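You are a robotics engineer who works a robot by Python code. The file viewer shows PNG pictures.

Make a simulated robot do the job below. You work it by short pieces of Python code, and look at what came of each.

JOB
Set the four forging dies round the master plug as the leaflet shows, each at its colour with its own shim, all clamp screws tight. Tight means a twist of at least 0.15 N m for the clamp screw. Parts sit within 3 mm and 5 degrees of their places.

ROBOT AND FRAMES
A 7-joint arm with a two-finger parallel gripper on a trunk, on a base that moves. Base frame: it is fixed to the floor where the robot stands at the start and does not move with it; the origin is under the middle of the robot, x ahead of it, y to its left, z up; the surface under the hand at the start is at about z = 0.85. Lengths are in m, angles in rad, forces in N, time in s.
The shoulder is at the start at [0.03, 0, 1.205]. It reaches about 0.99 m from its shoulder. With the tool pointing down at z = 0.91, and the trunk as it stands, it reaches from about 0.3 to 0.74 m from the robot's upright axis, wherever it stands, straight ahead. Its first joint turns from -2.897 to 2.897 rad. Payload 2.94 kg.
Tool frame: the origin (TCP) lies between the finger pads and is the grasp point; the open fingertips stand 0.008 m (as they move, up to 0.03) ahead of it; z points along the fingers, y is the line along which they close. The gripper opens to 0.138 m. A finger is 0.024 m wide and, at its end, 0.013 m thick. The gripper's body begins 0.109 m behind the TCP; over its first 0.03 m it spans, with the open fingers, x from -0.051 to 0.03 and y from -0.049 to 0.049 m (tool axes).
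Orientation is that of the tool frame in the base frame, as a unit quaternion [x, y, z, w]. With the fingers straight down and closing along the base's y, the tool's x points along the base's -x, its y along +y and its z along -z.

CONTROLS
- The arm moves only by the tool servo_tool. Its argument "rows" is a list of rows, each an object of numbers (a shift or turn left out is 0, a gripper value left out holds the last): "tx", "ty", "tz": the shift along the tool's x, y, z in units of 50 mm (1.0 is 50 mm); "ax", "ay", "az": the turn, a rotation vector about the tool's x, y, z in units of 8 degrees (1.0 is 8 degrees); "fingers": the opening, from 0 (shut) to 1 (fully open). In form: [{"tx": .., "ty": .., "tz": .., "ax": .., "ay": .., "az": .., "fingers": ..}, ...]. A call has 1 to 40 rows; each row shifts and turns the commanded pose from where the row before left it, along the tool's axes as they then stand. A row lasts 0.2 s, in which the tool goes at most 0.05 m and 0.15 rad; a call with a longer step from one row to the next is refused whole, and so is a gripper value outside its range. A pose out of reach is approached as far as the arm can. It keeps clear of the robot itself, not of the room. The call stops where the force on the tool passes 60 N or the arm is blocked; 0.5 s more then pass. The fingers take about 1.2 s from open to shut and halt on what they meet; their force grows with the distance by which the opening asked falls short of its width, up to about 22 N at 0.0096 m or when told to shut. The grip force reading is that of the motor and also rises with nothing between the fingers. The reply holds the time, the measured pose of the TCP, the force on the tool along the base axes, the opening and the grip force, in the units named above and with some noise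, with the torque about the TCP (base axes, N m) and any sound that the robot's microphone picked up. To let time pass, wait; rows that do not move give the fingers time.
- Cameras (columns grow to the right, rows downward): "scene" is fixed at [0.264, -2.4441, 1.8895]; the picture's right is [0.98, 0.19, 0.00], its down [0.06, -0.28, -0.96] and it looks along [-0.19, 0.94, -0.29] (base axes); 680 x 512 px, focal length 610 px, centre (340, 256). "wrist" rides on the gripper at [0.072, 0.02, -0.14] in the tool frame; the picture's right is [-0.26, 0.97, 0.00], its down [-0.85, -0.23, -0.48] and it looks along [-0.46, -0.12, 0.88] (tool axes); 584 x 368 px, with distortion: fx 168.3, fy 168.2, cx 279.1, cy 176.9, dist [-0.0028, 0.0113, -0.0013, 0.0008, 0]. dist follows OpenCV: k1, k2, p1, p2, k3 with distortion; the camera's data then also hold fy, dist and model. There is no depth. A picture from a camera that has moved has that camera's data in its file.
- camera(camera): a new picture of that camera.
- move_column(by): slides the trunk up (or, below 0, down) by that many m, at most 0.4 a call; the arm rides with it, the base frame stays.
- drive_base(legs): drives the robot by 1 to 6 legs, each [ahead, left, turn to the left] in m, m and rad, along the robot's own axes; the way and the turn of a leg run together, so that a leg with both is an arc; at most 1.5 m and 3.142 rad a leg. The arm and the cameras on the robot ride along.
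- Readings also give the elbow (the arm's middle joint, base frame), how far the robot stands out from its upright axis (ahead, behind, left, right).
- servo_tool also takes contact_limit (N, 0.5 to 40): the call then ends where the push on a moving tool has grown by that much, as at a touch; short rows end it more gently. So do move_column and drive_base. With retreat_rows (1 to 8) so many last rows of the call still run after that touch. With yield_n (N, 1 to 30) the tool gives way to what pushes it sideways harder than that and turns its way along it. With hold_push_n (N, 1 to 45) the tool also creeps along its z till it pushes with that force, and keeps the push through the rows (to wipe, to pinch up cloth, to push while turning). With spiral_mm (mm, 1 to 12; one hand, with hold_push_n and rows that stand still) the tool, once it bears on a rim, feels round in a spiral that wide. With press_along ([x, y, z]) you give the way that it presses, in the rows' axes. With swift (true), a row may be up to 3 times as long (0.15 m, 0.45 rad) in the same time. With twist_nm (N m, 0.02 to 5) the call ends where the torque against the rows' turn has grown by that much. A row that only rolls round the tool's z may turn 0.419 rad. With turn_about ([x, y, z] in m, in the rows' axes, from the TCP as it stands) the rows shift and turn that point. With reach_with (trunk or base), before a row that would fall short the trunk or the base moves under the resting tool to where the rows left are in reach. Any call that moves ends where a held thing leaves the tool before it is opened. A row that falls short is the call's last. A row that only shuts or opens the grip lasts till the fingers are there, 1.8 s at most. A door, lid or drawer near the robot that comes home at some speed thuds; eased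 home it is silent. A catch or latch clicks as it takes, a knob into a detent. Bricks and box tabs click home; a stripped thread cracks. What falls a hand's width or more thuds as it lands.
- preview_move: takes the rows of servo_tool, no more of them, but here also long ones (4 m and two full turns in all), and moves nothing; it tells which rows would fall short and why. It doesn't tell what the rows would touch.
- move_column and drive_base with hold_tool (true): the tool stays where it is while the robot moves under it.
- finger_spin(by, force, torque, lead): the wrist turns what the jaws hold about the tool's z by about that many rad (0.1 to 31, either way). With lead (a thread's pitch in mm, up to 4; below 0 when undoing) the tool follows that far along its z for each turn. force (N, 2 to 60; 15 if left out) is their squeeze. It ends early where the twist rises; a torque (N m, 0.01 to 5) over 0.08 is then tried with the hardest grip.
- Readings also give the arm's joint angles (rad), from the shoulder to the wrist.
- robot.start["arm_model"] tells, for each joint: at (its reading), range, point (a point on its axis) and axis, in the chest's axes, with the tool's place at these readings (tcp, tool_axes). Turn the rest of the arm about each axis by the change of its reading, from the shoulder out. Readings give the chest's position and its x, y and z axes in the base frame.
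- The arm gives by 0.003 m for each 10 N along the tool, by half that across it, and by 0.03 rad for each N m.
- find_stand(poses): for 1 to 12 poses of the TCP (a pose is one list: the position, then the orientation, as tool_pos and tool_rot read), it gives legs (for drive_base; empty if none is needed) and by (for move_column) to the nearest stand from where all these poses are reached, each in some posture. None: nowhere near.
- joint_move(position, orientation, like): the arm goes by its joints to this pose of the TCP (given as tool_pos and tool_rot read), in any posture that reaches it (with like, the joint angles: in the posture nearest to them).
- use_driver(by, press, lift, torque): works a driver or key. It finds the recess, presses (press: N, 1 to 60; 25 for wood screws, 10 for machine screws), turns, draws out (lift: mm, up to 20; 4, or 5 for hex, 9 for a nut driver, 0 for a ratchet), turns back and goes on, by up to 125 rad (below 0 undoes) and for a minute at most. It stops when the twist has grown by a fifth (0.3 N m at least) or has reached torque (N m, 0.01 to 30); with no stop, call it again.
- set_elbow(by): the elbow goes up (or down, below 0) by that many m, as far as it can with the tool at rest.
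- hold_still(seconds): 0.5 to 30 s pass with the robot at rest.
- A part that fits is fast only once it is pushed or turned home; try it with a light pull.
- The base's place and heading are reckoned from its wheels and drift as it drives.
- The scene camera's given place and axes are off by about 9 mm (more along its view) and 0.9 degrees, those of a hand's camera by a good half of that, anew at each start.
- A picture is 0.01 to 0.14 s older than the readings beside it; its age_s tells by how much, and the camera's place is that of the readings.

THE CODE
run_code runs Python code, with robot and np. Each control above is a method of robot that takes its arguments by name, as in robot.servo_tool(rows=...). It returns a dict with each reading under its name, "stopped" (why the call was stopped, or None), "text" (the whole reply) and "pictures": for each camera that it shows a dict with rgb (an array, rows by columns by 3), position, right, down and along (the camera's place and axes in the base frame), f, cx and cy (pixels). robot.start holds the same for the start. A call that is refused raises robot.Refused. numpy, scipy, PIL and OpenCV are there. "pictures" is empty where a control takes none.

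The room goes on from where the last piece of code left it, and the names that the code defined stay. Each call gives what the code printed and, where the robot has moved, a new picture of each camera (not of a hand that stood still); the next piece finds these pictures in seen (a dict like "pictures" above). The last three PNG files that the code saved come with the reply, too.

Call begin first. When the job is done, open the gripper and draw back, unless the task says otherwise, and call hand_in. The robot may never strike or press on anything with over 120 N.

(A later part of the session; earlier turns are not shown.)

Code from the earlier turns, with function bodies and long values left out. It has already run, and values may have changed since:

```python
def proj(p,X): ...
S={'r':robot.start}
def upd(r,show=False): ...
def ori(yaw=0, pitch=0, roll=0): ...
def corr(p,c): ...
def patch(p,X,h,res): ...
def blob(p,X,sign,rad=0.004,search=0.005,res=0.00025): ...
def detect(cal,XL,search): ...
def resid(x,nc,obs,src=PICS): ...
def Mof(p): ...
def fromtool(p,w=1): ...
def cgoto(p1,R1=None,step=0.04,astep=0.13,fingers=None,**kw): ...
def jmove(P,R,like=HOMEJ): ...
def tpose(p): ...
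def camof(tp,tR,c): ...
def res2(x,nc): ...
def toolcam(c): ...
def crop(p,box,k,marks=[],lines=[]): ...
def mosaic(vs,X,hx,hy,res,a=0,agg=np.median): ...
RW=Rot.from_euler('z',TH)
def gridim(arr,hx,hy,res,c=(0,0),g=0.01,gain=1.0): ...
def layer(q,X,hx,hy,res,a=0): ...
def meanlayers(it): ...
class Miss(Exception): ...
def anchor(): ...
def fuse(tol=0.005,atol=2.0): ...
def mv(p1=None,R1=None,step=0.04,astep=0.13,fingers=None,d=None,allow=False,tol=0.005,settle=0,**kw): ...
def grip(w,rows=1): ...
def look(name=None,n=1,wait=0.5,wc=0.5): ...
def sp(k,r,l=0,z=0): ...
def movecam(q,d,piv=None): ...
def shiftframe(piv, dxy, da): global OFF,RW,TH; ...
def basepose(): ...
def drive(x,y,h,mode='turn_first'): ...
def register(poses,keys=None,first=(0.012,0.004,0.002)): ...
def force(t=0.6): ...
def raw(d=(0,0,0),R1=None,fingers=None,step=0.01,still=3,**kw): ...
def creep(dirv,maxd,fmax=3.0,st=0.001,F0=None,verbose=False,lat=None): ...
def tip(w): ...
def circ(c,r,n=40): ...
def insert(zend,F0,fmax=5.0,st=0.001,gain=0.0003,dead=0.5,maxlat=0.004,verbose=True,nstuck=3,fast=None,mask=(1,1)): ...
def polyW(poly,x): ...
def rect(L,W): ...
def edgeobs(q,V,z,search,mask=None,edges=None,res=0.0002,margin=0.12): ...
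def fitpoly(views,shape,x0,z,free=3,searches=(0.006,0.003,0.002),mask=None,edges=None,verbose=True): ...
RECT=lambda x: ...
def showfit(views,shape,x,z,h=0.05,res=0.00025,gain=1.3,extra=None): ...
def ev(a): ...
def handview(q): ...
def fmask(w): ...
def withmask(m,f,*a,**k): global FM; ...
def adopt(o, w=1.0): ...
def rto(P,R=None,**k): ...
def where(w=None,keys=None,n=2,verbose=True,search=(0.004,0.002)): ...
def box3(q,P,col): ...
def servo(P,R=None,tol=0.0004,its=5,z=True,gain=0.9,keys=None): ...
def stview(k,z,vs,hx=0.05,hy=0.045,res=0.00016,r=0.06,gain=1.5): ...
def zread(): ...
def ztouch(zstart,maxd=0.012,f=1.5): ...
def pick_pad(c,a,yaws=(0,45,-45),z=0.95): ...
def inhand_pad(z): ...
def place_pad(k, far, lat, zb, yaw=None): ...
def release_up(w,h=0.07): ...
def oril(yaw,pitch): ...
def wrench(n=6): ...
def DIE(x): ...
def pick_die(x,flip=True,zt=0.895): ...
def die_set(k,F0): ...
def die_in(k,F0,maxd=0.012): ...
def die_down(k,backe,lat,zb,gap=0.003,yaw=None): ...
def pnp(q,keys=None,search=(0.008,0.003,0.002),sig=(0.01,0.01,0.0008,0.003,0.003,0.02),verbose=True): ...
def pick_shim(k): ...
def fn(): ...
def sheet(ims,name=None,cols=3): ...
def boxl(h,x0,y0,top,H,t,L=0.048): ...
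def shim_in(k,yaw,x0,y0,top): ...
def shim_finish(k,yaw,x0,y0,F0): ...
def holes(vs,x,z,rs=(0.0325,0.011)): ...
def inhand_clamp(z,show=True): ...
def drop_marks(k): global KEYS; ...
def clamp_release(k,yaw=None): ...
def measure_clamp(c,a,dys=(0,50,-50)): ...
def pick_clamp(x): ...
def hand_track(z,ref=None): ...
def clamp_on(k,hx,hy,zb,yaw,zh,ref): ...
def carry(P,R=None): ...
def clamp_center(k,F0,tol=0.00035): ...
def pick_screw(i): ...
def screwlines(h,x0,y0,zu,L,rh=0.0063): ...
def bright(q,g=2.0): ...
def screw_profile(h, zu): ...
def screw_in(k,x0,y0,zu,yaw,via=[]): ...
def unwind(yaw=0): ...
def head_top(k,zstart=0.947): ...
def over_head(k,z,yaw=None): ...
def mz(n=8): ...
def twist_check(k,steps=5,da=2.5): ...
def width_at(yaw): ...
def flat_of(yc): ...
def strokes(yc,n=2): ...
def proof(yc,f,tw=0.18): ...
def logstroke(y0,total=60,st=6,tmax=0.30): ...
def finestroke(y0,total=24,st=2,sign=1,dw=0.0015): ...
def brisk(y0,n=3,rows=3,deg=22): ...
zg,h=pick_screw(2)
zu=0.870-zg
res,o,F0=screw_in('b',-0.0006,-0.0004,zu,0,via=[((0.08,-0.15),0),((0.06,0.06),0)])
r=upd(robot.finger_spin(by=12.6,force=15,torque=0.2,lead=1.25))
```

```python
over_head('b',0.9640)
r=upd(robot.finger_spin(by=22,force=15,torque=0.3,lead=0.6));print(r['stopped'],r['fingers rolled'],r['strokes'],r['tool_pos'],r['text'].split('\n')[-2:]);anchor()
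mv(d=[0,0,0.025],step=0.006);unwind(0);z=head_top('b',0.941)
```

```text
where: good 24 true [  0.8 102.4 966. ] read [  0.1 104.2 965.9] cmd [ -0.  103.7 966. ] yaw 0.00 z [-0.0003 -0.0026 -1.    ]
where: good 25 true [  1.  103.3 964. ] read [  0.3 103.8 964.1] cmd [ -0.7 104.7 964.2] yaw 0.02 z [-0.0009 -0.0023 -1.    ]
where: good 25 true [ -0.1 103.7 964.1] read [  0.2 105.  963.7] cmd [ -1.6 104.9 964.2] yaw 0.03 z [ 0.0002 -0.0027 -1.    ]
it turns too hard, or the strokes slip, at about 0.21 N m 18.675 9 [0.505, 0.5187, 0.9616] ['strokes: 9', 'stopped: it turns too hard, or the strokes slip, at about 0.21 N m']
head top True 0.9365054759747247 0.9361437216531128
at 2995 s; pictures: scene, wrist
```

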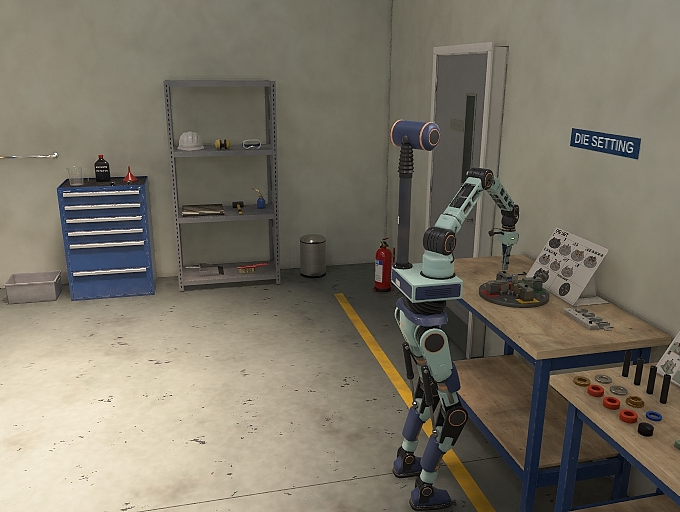

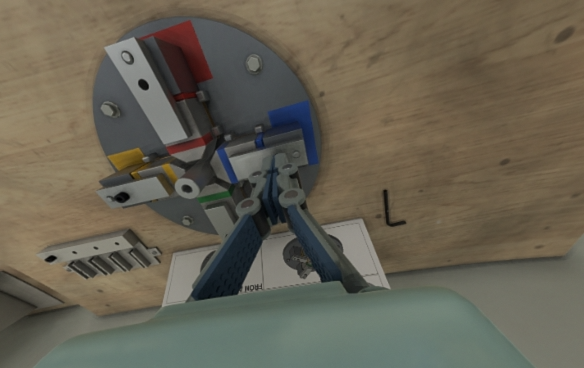

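```python
mv(d=[0,0,0.005],fingers=0.022/0.1384,settle=2);unwind(90+36);print(S['r']['joint angles']);over_head('b',0.9602)
f0=flat_of(90);brisk(90+36,4);f=flat_of(90)
f_=f if f-90>-18 else f+60
out,y=finestroke(f_,total=12,st=1.5);print(proof(90,f))
```

```text
[-0.227, 0.843, 0.511, 1.447, -0.456, 0.974, -1.335]
where: good 21 true [  0.2 100.9 961.9] read [  0.8 102.  962.9] cmd [  0.2 103.4 962.3] yaw 125.74 z [-0.0014  0.0003 -1.    ]
where: good 21 true [ -0.4 103.8 960.3] read [  0.7 104.3 961. ] cmd [  0.1 105.8 960.8] yaw 125.76 z [-0.001   0.0004 -1.    ]
where: good 21 true [ -0.4 103.8 960.2] read [  0.6 104.3 961.1] cmd [  0.5 105.5 960.8] yaw 125.77 z [-0.0013  0.0001 -1.    ]
where: good 22 true [  0.6 103.5 960.1] read [  0.6 104.2 961.3] cmd [  0.9 105.3 960.8] yaw 125.76 z [-0.0022  0.0004 -1.    ]
where: good 21 true [ -0.4 103.8 960.1] read [  0.2 104.  960.3] cmd [  0.4 105.2 960.8] yaw 125.77 z [-0.0014  0.0002 -1.    ]
widths [12.8 12.  12.1 13.  13.3 13.5 12.8] flat at 105.5
stroke None 0.0129 [-0.01, 0.02, -0.01] [-0.4  0.3  0.4]
stroke None 0.0128 [0.03, -0.02, -0.01] [0.1 0.4 1.2]
stroke None 0.0129 [-0.01, -0.01, -0.01] [ 1.  -0.  -1.3]
stroke None 0.0131 [-0.02, 0.03, -0.02] [-1.3  0.4  1.3]
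widths [12.9 12.5 11.7 12.2 13.3 13.3 12.7] flat at 101.0
from 101.0 w0 0.0116 [(1.5, 11.6, 0.14, 22.0), (3.0, 11.6, 0.15, 22.0), (4.5, 12.0, 0.2, 21.5), (6.0, 12.0, 0.15, 22.2), (7.5, 12.0, 0.16, 22.1), (9.0, 12.0, 0.18, 22.0), (10.5, 12.6, 0.16, 22.0), (12.0, 12.6, 0.16, 22.1)] yaw 89.6
proof from 101.0 width 0.0116 -> yaw 95.0 stopped in row 3: the torque grew by the amount asked; the commanded pose is now the measured one
stopped in row 3: the torque grew by the amount asked; the commanded pose is now the measured one
at 3085 s; pictures: scene, wrist
```

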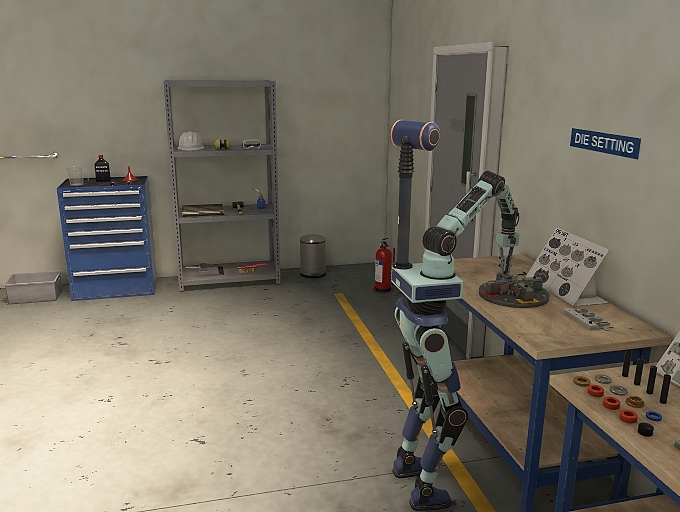

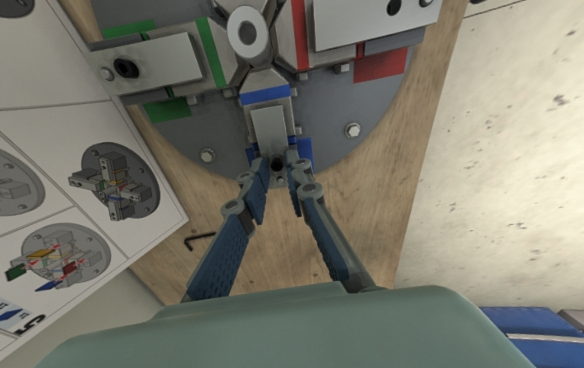

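```python
mv(d=[0,0,0.045],step=0.007);unwind(0);mv([0.08,-0.15,1.005],step=0.03);mv([0.122,-0.4245,0.97],ori(0),step=0.03)
zg,h=pick_screw(3);zu=0.870-zg
sheet([crop(bright(h),(262,145,292,180),24,lines=screwlines(h,x0_,-0.0004,zu,0.017,0.006)) for x0_ in (-0.0009,0.0004)],cols=2)
```

```text
head off [ 0.6 -0.4  0. ]
head off [0.1 0.7 0. ]
head off [-0.3 -0.3  0. ]
rack True [-0.1382 -0.0333  2.    ] [ 0.1226 -0.4249  0.9   ]
 t=3113 pos [ 0.1243 -0.4247  0.9006] z [-0.001 -0.004 -1.   ] yaw=-0.1 F [0.7 0.2 1.5] M [0.03 0.01 0.  ] op 0.0114 gf 21.8 stop None
[0.1695 0.0292 0.52  ] 0.9002826061017428
  lift [ 0.0284 -0.4245 -1.27  ]
  lift [ 0.001  -0.0671 -1.38  ]
  lift [ 0.0547 -0.0708 -1.13  ]
  lift [ 0.3624 -0.0083 -0.97  ]
  lift [-0.3649  0.1871 -1.5   ]
 t=3122 pos [ 0.1236 -0.4249  0.9379] z [-0.003 -0.003 -1.   ] yaw=-0.1 F [-0.2 -0.5 -0.1] M [-0.    0.01 -0.02] op 0.0114 gf 22.2 stop None
at 3122 s; pictures: scene, wrist, v0041.png, v0042.png
```

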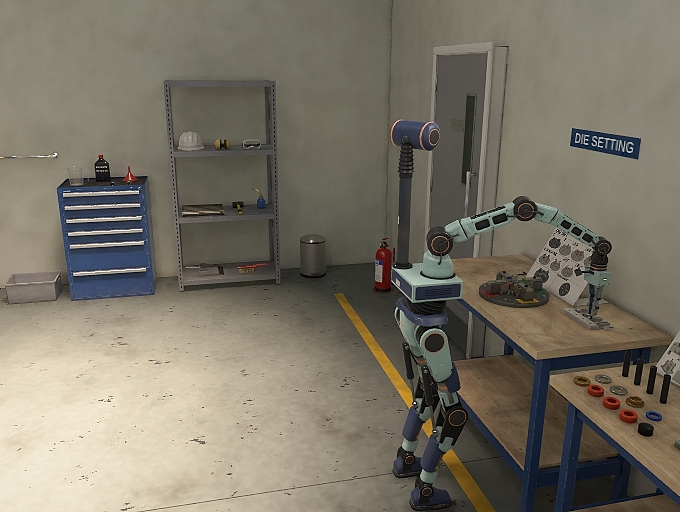

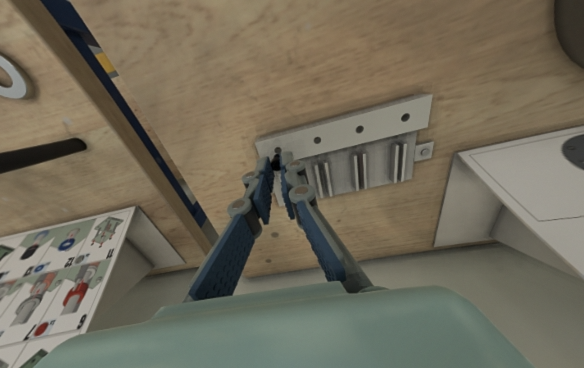

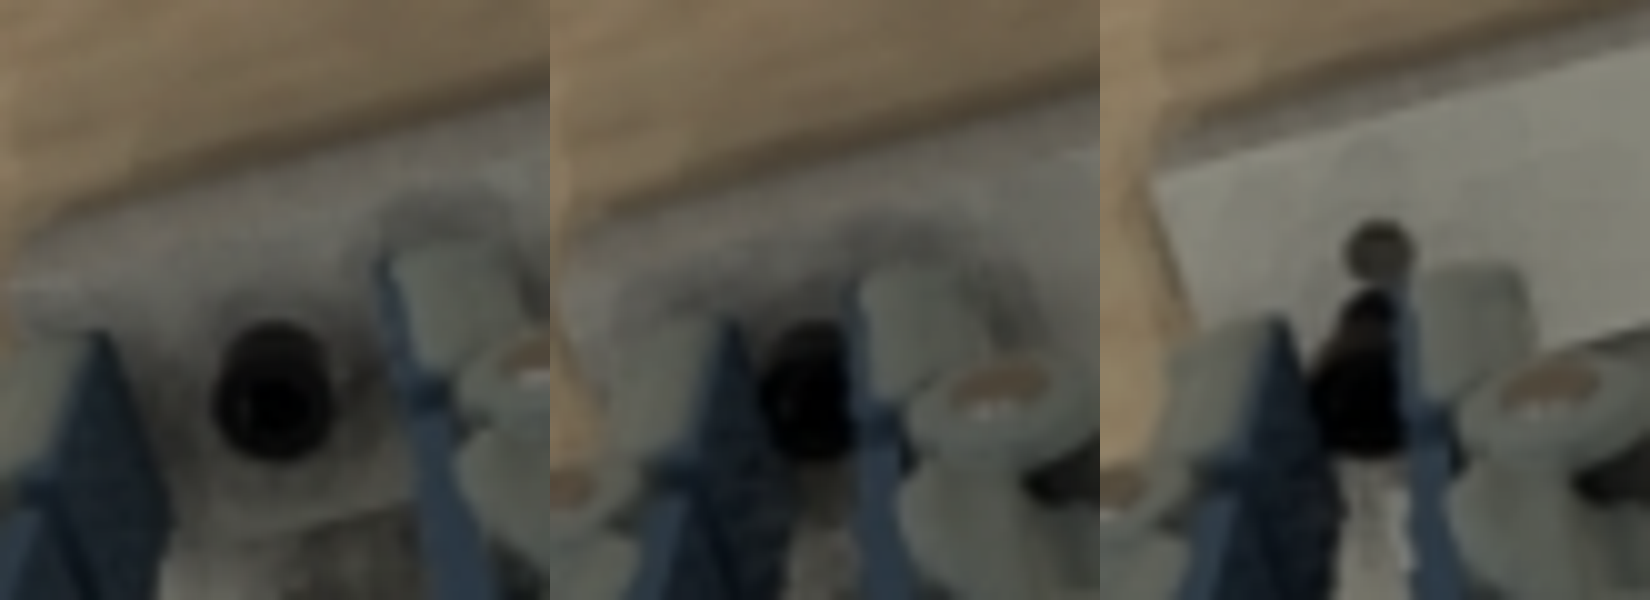

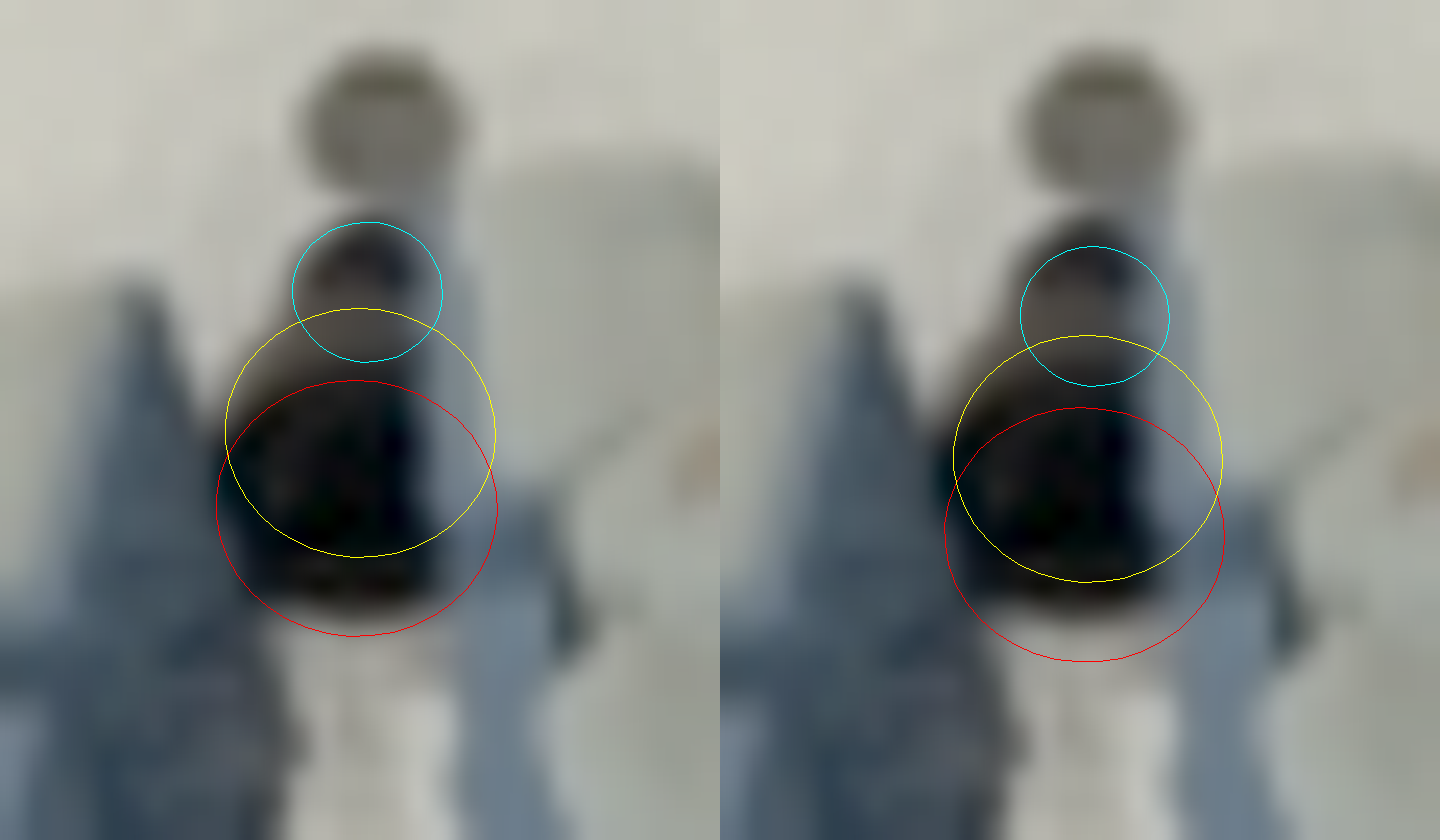

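```python
res,o,F0=screw_in('r',-0.0017,-0.0005,zu,0,via=[((-0.09,-0.12),0)])
```

```text
where: good 15 true [-101.3   -0.9  992.5] read [-102.    -1.1  992.6] cmd [-101.8    0.   992. ] yaw -0.24 z [ 0.0004  0.005  -1.    ]
hole seen [ 1.97 -0.81  0.  ]
where: good 15 true [-101.2   -0.9  992.5] read [-101.9   -1.2  992.6] cmd [-101.8    0.   992. ] yaw -0.25 z [ 0.0002  0.0049 -1.    ]
where: good 14 true [-100.9   -0.   981. ] read [-101.1   -0.3  980.7] cmd [-102.4    1.2  981.5] yaw -0.27 z [-0.0009  0.0043 -1.    ]
where: good 13 true [-101.8    0.2  981.3] read [-102.6    1.   981. ] cmd [-103.2    1.5  981.5] yaw 0.26 z [-0.0026  0.0053 -1.    ]
    [-103.2    1.5  980.5] [-0.2 -0.4  0. ]
    [-103.2    1.5  979.5] [-0.2 -0.1 -0. ]
    [-103.2    1.5  978.5] [-0.2 -0.  -0.2]
    [-103.2    1.5  977.5] [-0.2  0.2  0. ]
    [-103.2    1.5  976.5] [-0.4 -0.  -0.4]
    [-103.2    1.5  975.5] [0.3 0.2 0.2]
    [-103.2    1.5  974.5] [0.1 0.3 0. ]
    [-103.2    1.5  973.5] [0.  0.1 0.2]
    [-103.2    1.5  972.5] [-0.   0.2  0.2]
    [-103.2    1.5  971.5] [ 0.   0.1 -0. ]
    [-103.2    1.5  970.5] [-0.2  0.1 -0.1]
    [-103.2    1.5  969.5] [ 0.1 -0.3  0.1]
    [-103.2    1.5  968.5] [-0.2  0.1  0. ]
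    [-103.2    1.5  967.5] [-0.3  0.2 -0.1]
    [-103.2    1.5  966.5] [-1.1  0.8 -0.3]
    [-103.5    1.7  965.5] [-1.   0.4  2.9]
    [-103.7    1.8  965.5] [-0.4  0.2  2.7]
('stuck', array([-0.414 ,  0.1775,  2.72  ]))
where: good 13 true [-101.8    0.2  966.2] read [-102.8    0.8  966.3] cmd [-103.7    1.8  965.5] yaw 0.34 z [-0.0025  0.0055 -1.    ]
head underside above clamp 0.005914364251968007
at 3159 s; pictures: scene, wrist, v0043.png
```

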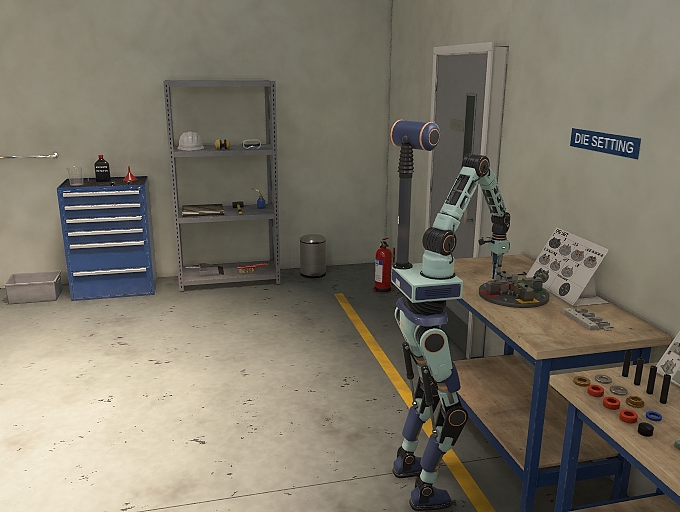

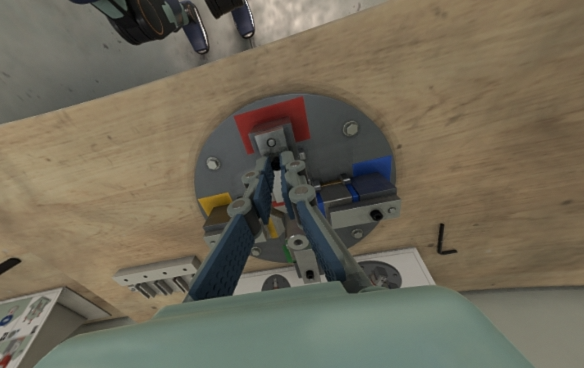

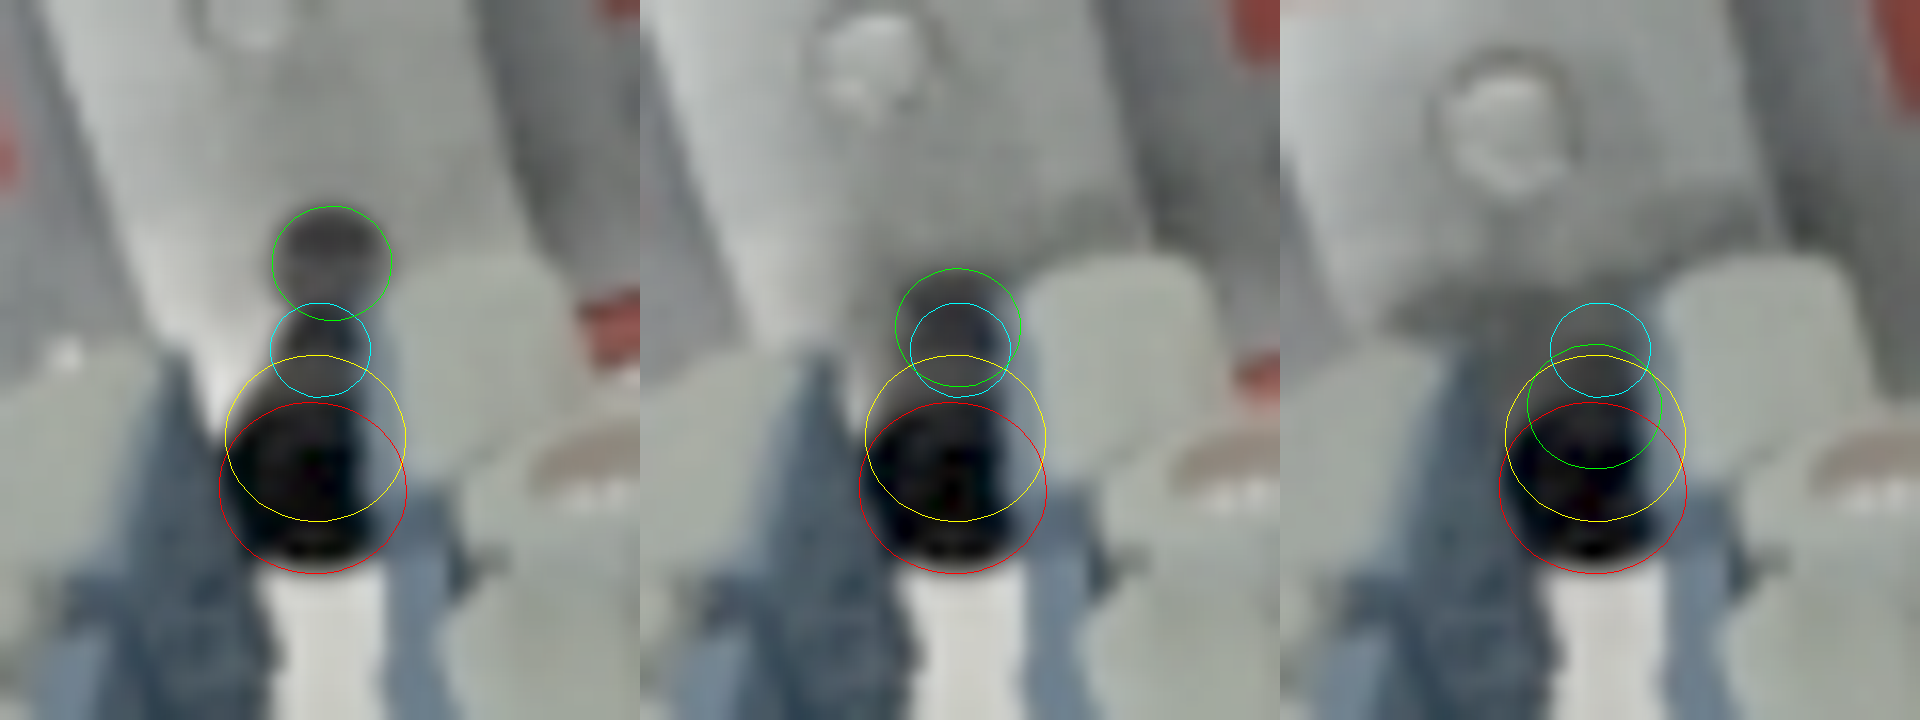

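```python
print(S['r']['joint angles'])
r=upd(robot.servo_tool(rows=[{'az':1.0,'tz':0.0006/0.05/14}]*14+[{'tx':0.0}]*3,turn_about=[0.0017,-0.0005,0],twist_nm=0.2));print(r['stopped'],RW.inv().apply(r.get('mean force',r['contact_force']))-F0,r['moment'],r['opening'],r['joint angles']);anchor()
grip(0.022,2);anchor();mv(d=[0,0,0.002]);unwind(0)
o=servo([-0.1036,-0.0001,0.9660],None,its=4)
sheet([crop(bright(o),(257,135,297,180),16,lines=[(proj(o,circ([-0.1036,0,0.9445],0.0063)),'red'),(proj(o,circ([-0.1036,0,0.9365],0.0063)),'yellow')])],cols=1)
```

```text
[-0.442, 0.51, 0.044, 2.019, -0.033, 0.611, 0.506]
None [0.9545 2.393  2.37  ] [0.08, 0.04, 0.01] 0.0114 [-0.852, 0.545, -0.445, 2.033, 0.384, 0.635, 2.108]
where: good 11 true [-103.9   -0.9  967.1] read [-104.5   -0.5  967.1] cmd [-104.9   -1.5  967.1] yaw 0.03 z [-0.0006 -0.0023 -1.    ]
where: good 12 true [-104.    -0.8  966.3] read [-104.4   -0.2  966.2] cmd [-104.6   -0.8  966.2] yaw 0.07 z [-0.0009 -0.0018 -1.    ]
where: good 13 true [-104.1   -0.9  965. ] read [-104.6   -0.8  964.1] cmd [-104.2   -0.1  966.2] yaw 0.06 z [ 0.0006 -0.0016 -1.    ]
where: good 12 true [-103.6    0.2  965.2] read [-103.6   -0.3  965.2] cmd [-103.8    0.6  966.2] yaw 0.09 z [-0.001  -0.0027 -1.    ]
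at 3172 s; pictures: scene, wrist, v0044.png
```

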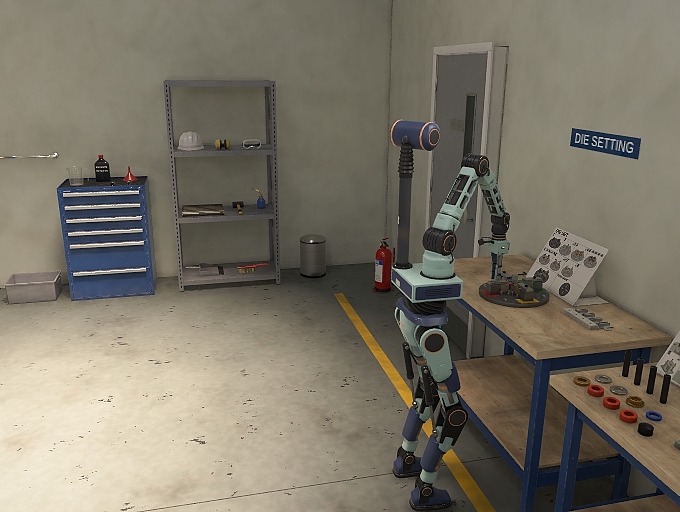

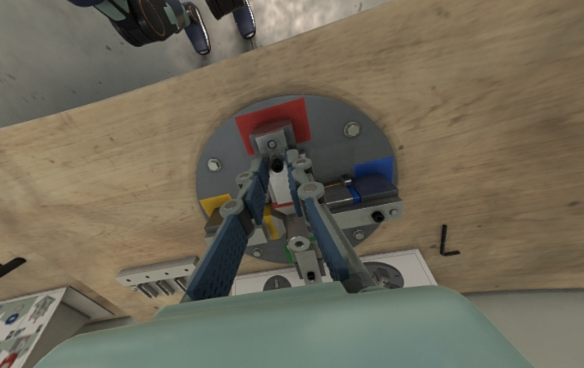

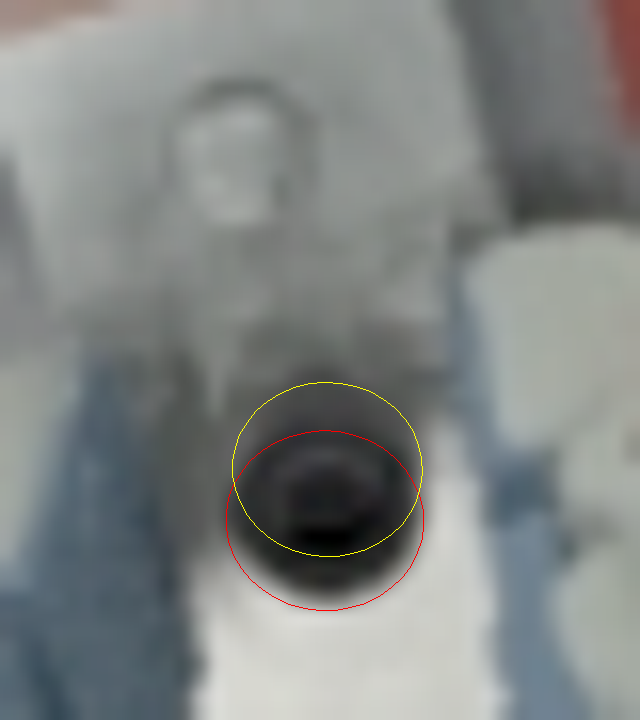

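```python
r=upd(robot.finger_spin(by=11.5,force=15,torque=0.2,lead=1.25));print(r['stopped'],r['fingers rolled'],r['strokes'],r['tool_pos'],r['text'].split('\n')[-1]);anchor()
mv(d=[0,0,0.025],step=0.006);unwind(0);z=head_top('r')
```

```text
None 11.502 5 [0.4551, 0.3782, 0.9639] strokes: 5
head top True 0.9400553243006985 0.9399744388369032
at 3231 s; pictures: scene, wrist
```

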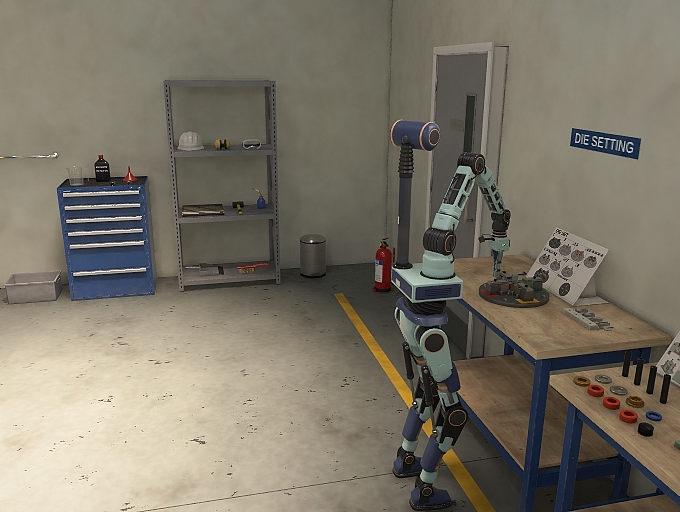

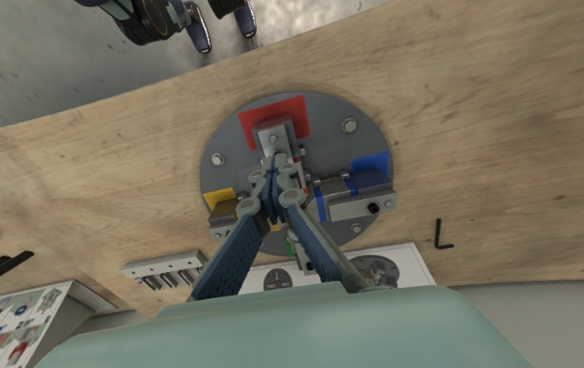

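```python
over_head('r',0.9640)
r=upd(robot.finger_spin(by=22,force=15,torque=0.3,lead=0.6));print(r['stopped'],r['fingers rolled'],r['strokes'],r['tool_pos'],r['text'].split('\n')[-2:]);anchor()
mv(d=[0,0,0.025],step=0.006);unwind(0);z=head_top('r',0.941)
```

```text
where: good 12 true [-104.4   -0.9  966.4] read [-105.5   -0.6  966.4] cmd [-104.    -0.2  966. ] yaw 0.16 z [ 0.003  -0.0039 -1.    ]
where: good 12 true [-103.7    0.5  963.7] read [-105.3    1.   963.1] cmd [-103.3    0.5  963.8] yaw 0.21 z [ 0.0036 -0.0036 -1.    ]
where: good 12 true [-103.7    0.5  963.6] read [-105.3    1.   963.1] cmd [-103.1    0.   963.8] yaw 0.19 z [ 0.0033 -0.0039 -1.    ]
where: good 12 true [-103.1   -0.7  963.8] read [-104.1    0.1  963.5] cmd [-103.    -0.5  963.8] yaw 0.17 z [ 0.0024 -0.0044 -1.    ]
where: good 13 true [-103.9   -0.4  963.7] read [-104.5   -0.7  963.2] cmd [-103.4    0.   963.8] yaw 0.20 z [ 0.0037 -0.0046 -1.    ]
None 21.991 8 [0.4543, 0.3785, 0.9608] ['fingers rolled: 21.991', 'strokes: 8']
head top True 0.9367035042138487 0.9370725235855468
at 3324 s; pictures: scene, wrist
```

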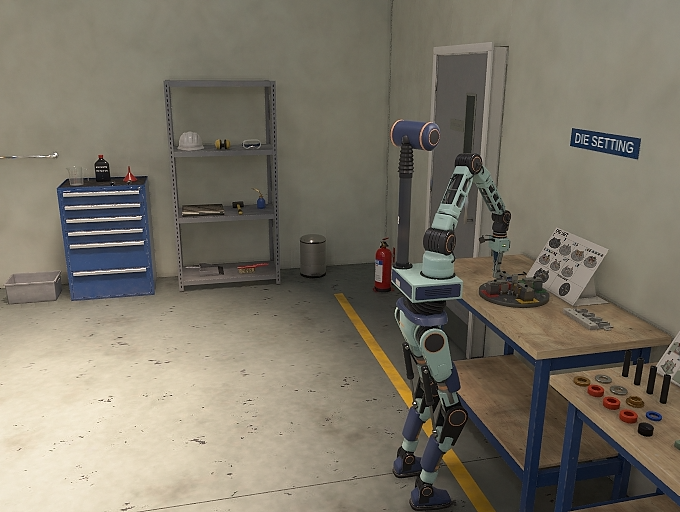

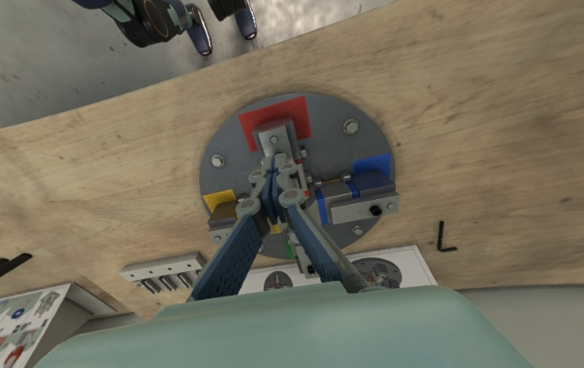

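```python
mv(d=[0,0,0.005],fingers=0.022/0.1384,settle=2);unwind(36);over_head('r',0.9602)
strokes(0,2);f0=flat_of(0);brisk(36,4);f=flat_of(0)
f_=f if f>-18 else f+60
out,y=finestroke(f_,total=12,st=1.5);print(proof(0,f))
```

```text
where: good 12 true [-104.2    0.6  962.5] read [-104.9    0.3  962.5] cmd [-103.7    0.   962.2] yaw 36.01 z [ 0.0016 -0.0011 -1.    ]
where: good 10 true [-103.6   -0.6  960.6] read [-103.9   -0.6  960.3] cmd [-103.2   -0.6  960.1] yaw 36.00 z [ 0.002  -0.0022 -1.    ]
where: good 10 true [-103.6   -0.6  960.6] read [-103.9   -0.6  960.3] cmd [-103.2   -0.1  960.1] yaw 35.98 z [ 0.0025 -0.0021 -1.    ]
where: good 11 true [-103.2    0.4  960.4] read [-104.4    0.4  960.2] cmd [-103.1    0.4  960.1] yaw 35.99 z [ 0.0016 -0.0015 -1.    ]
where: good 11 true [-103.9   -0.   961. ] read [-104.2   -0.   960.3] cmd [-103.4   -0.   960.1] yaw 35.92 z [ 0.002  -0.0019 -1.    ]
where: good 11 true [-104.6   -0.   960.7] read [-104.5    0.5  960.5] cmd [-103.4   -0.   959.3] yaw 35.80 z [ 0.0035 -0.0015 -1.    ]
stroke None 0.0128 [0.4 2.9 1.5]
stroke None 0.0127 [0.1 1.7 1.7]
widths [12.5 13.  13.3 13.1 12.4 11.4 12.5] flat at -19.5
stroke None 0.0124 [0.04, 0.05, 0.16] [1.  2.5 2.6]
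stroke None 0.0125 [0.05, 0.0, 0.15] [-0.2  0.1  2.4]
stroke None 0.0122 [0.06, 0.07, 0.11] [0.4 3.5 0.7]
stroke None 0.0125 [0.03, 0.08, 0.13] [-1.   2.9  2. ]
widths [12.2 12.8 13.5 13.3 12.8 11.5 12.4] flat at -22.5
from 37.5 w0 0.0114 [(1.5, 11.4, 0.15, 22.1), (3.0, 11.4, 0.15, 22.1), (4.5, 12.1, 0.17, 21.9), (6.0, 12.1, 0.25, 22.2), (7.5, 12.1, 0.22, 22.1), (9.0, 12.1, 0.19, 21.3), (10.5, 12.1, 0.19, 22.3), (12.0, 12.3, 0.23, 21.7)] yaw 26.0
proof from 37.5 width 0.0119 -> yaw 31.1 stopped in row 4: the torque grew by the amount asked; the commanded pose is now the measured one
stopped in row 4: the torque grew by the amount asked; the commanded pose is now the measured one
at 3425 s; pictures: scene, wrist
```

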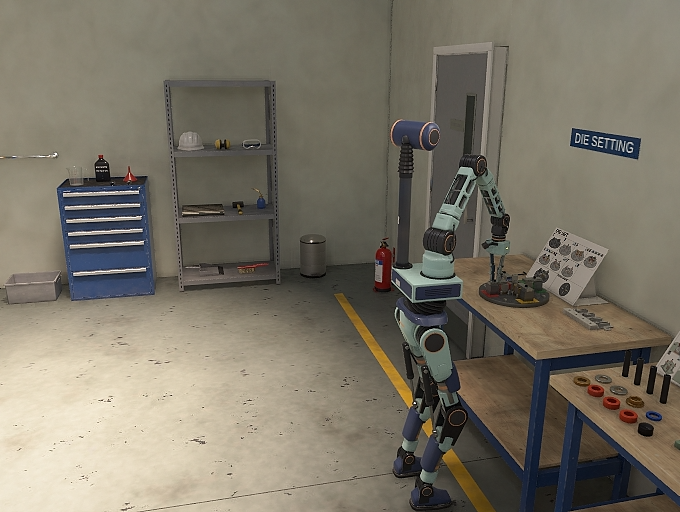

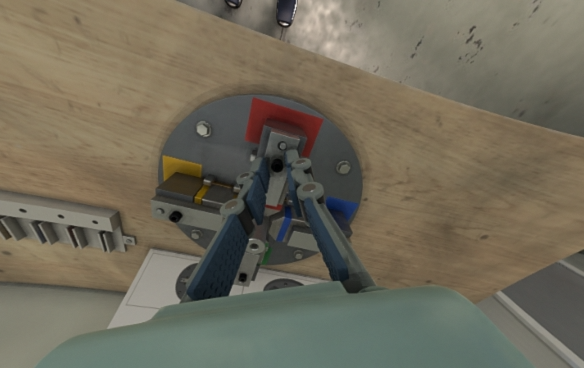

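```python
mv(d=[0,0,0.04],step=0.007);mv([-0.09,-0.09,1.0],ori(-10),step=0.03);mv([0,-0.1036,1.0],ori(-54),step=0.03);over_head('y',0.9602)
f0=flat_of(-90);brisk(-54,4);f=flat_of(-90)
f_=f if f+90>-18 else f+60
out,y=finestroke(f_,total=12,st=1.5);print(proof(-90,f))
```

```text
where: good 22 true [   1.6 -103.8  961.9] read [   0.6 -103.5  961.9] cmd [   0.1 -103.5  962.2] yaw -54.05 z [-0.0039 -0.0026 -1.    ]
where: good 20 true [  -0.  -104.   960.3] read [  -0.  -103.8  960.3] cmd [  -1.4 -103.2  960.7] yaw -54.04 z [-0.005  -0.0029 -1.    ]
where: good 20 true [  -0.6 -103.3  959.6] read [  -1.1 -103.5  959.7] cmd [  -1.4 -102.7  960.7] yaw -54.04 z [-0.0042 -0.0036 -1.    ]
where: good 20 true [  -0.6 -103.3  959.6] read [  -1.1 -103.5  959.7] cmd [  -0.9 -102.9  960.7] yaw -54.04 z [-0.0042 -0.0037 -1.    ]
where: good 21 true [   0.4 -103.6  959.7] read [  -0.9 -103.6  959.7] cmd [  -0.4 -103.   960.7] yaw -54.05 z [-0.0052 -0.0031 -1.    ]
where: good 21 true [   0.4 -103.6  960.6] read [  -0.4 -103.2  960.5] cmd [  -0.4 -103.   961.2] yaw -54.05 z [-0.0048 -0.0031 -1.    ]
widths [13.2 13.  12.  11.8 12.9 13.1 13.2] flat at -86.0
stroke None 0.0129 [0.0, -0.02, 0.02] [-0.7  1.1  0.2]
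stroke None 0.0131 [0.04, -0.03, 0.06] [-0.4  0.4  0.7]
stroke None 0.0131 [0.07, 0.0, 0.04] [-0.  -0.3  0.3]
stroke None 0.0132 [0.01, -0.01, -0.03] [ 3.  -0.5  0.3]
widths [13.3 12.5 12.2 11.6 12.8 13.2 13.5] flat at -86.5
from -86.5 w0 0.0116 [(1.5, 11.6, 0.11, 22.2), (3.0, 11.6, 0.14, 21.5), (4.5, 11.6, 0.15, 22.1), (6.0, 12.4, 0.17, 22.6), (7.5, 12.4, 0.21, 22.3), (9.0, 12.4, 0.16, 21.3), (10.5, 12.4, 0.1, 22.1), (12.0, 12.5, 0.08, 22.0)] yaw -98.3
proof from -86.5 width 0.0119 -> yaw -93.2 stopped in row 4: the torque grew by the amount asked; the commanded pose is now the measured one
stopped in row 4: the torque grew by the amount asked; the commanded pose is now the measured one
at 3517 s; pictures: scene, wrist
```

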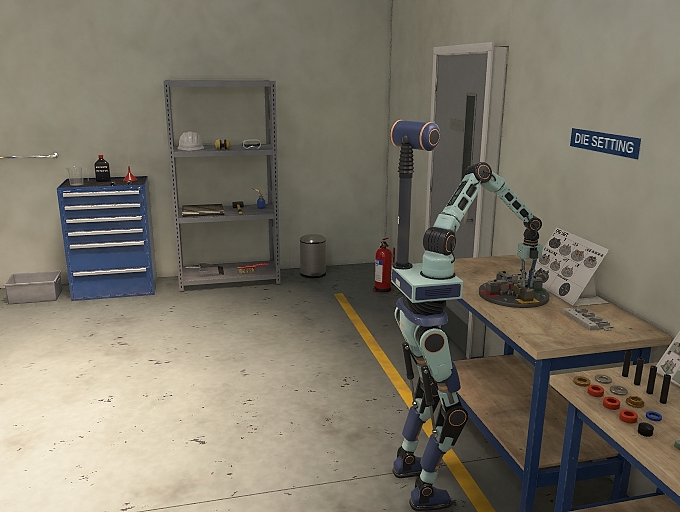

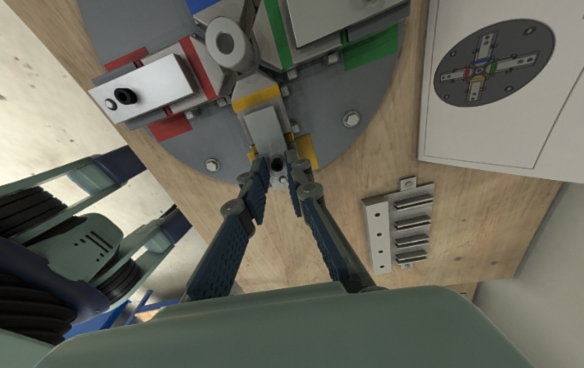

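```python
mv(d=[0,0,0.05],step=0.007)
views={}
mv([0.0,-0.12,1.02],ori(-90),step=0.03,fingers=1.0,settle=3);views['y']=where(n=3)
mv([0.07,-0.05,1.02],ori(-45),step=0.03);mv([0.10,0,1.02],ori(0),step=0.03,settle=3);views['g']=where(n=3)
mv([0.07,0.05,1.02],ori(45),step=0.03);mv([0.0,0.12,1.02],ori(90),step=0.03,settle=3);views['b']=where(n=3)
for k in 'ygb':sheet([crop(bright(views[k]),(110,0,450,230),5)],cols=1)
```

```text
where: good 28 true [   0.5 -120.7 1020.5] read [   0.3 -120.3 1021.1] cmd [   0.3 -119.9 1020.4] yaw -89.77 z [-0.0017 -0.0042 -1.    ]
where: good 29 true [  99.4   -0.5 1019.8] read [ 100.3   -0.7 1020.1] cmd [ 100.3   -0.  1020. ] yaw -0.20 z [-0.0046  0.0006 -1.    ]
where: good 27 true [   0.2  119.3 1018.9] read [   0.2  120.2 1019.1] cmd [   0.1  120.1 1019.9] yaw 89.79 z [ 0.0007 -0.0025 -1.    ]
at 3529 s; pictures: scene, wrist, v0045.png, v0046.png, v0047.png
```

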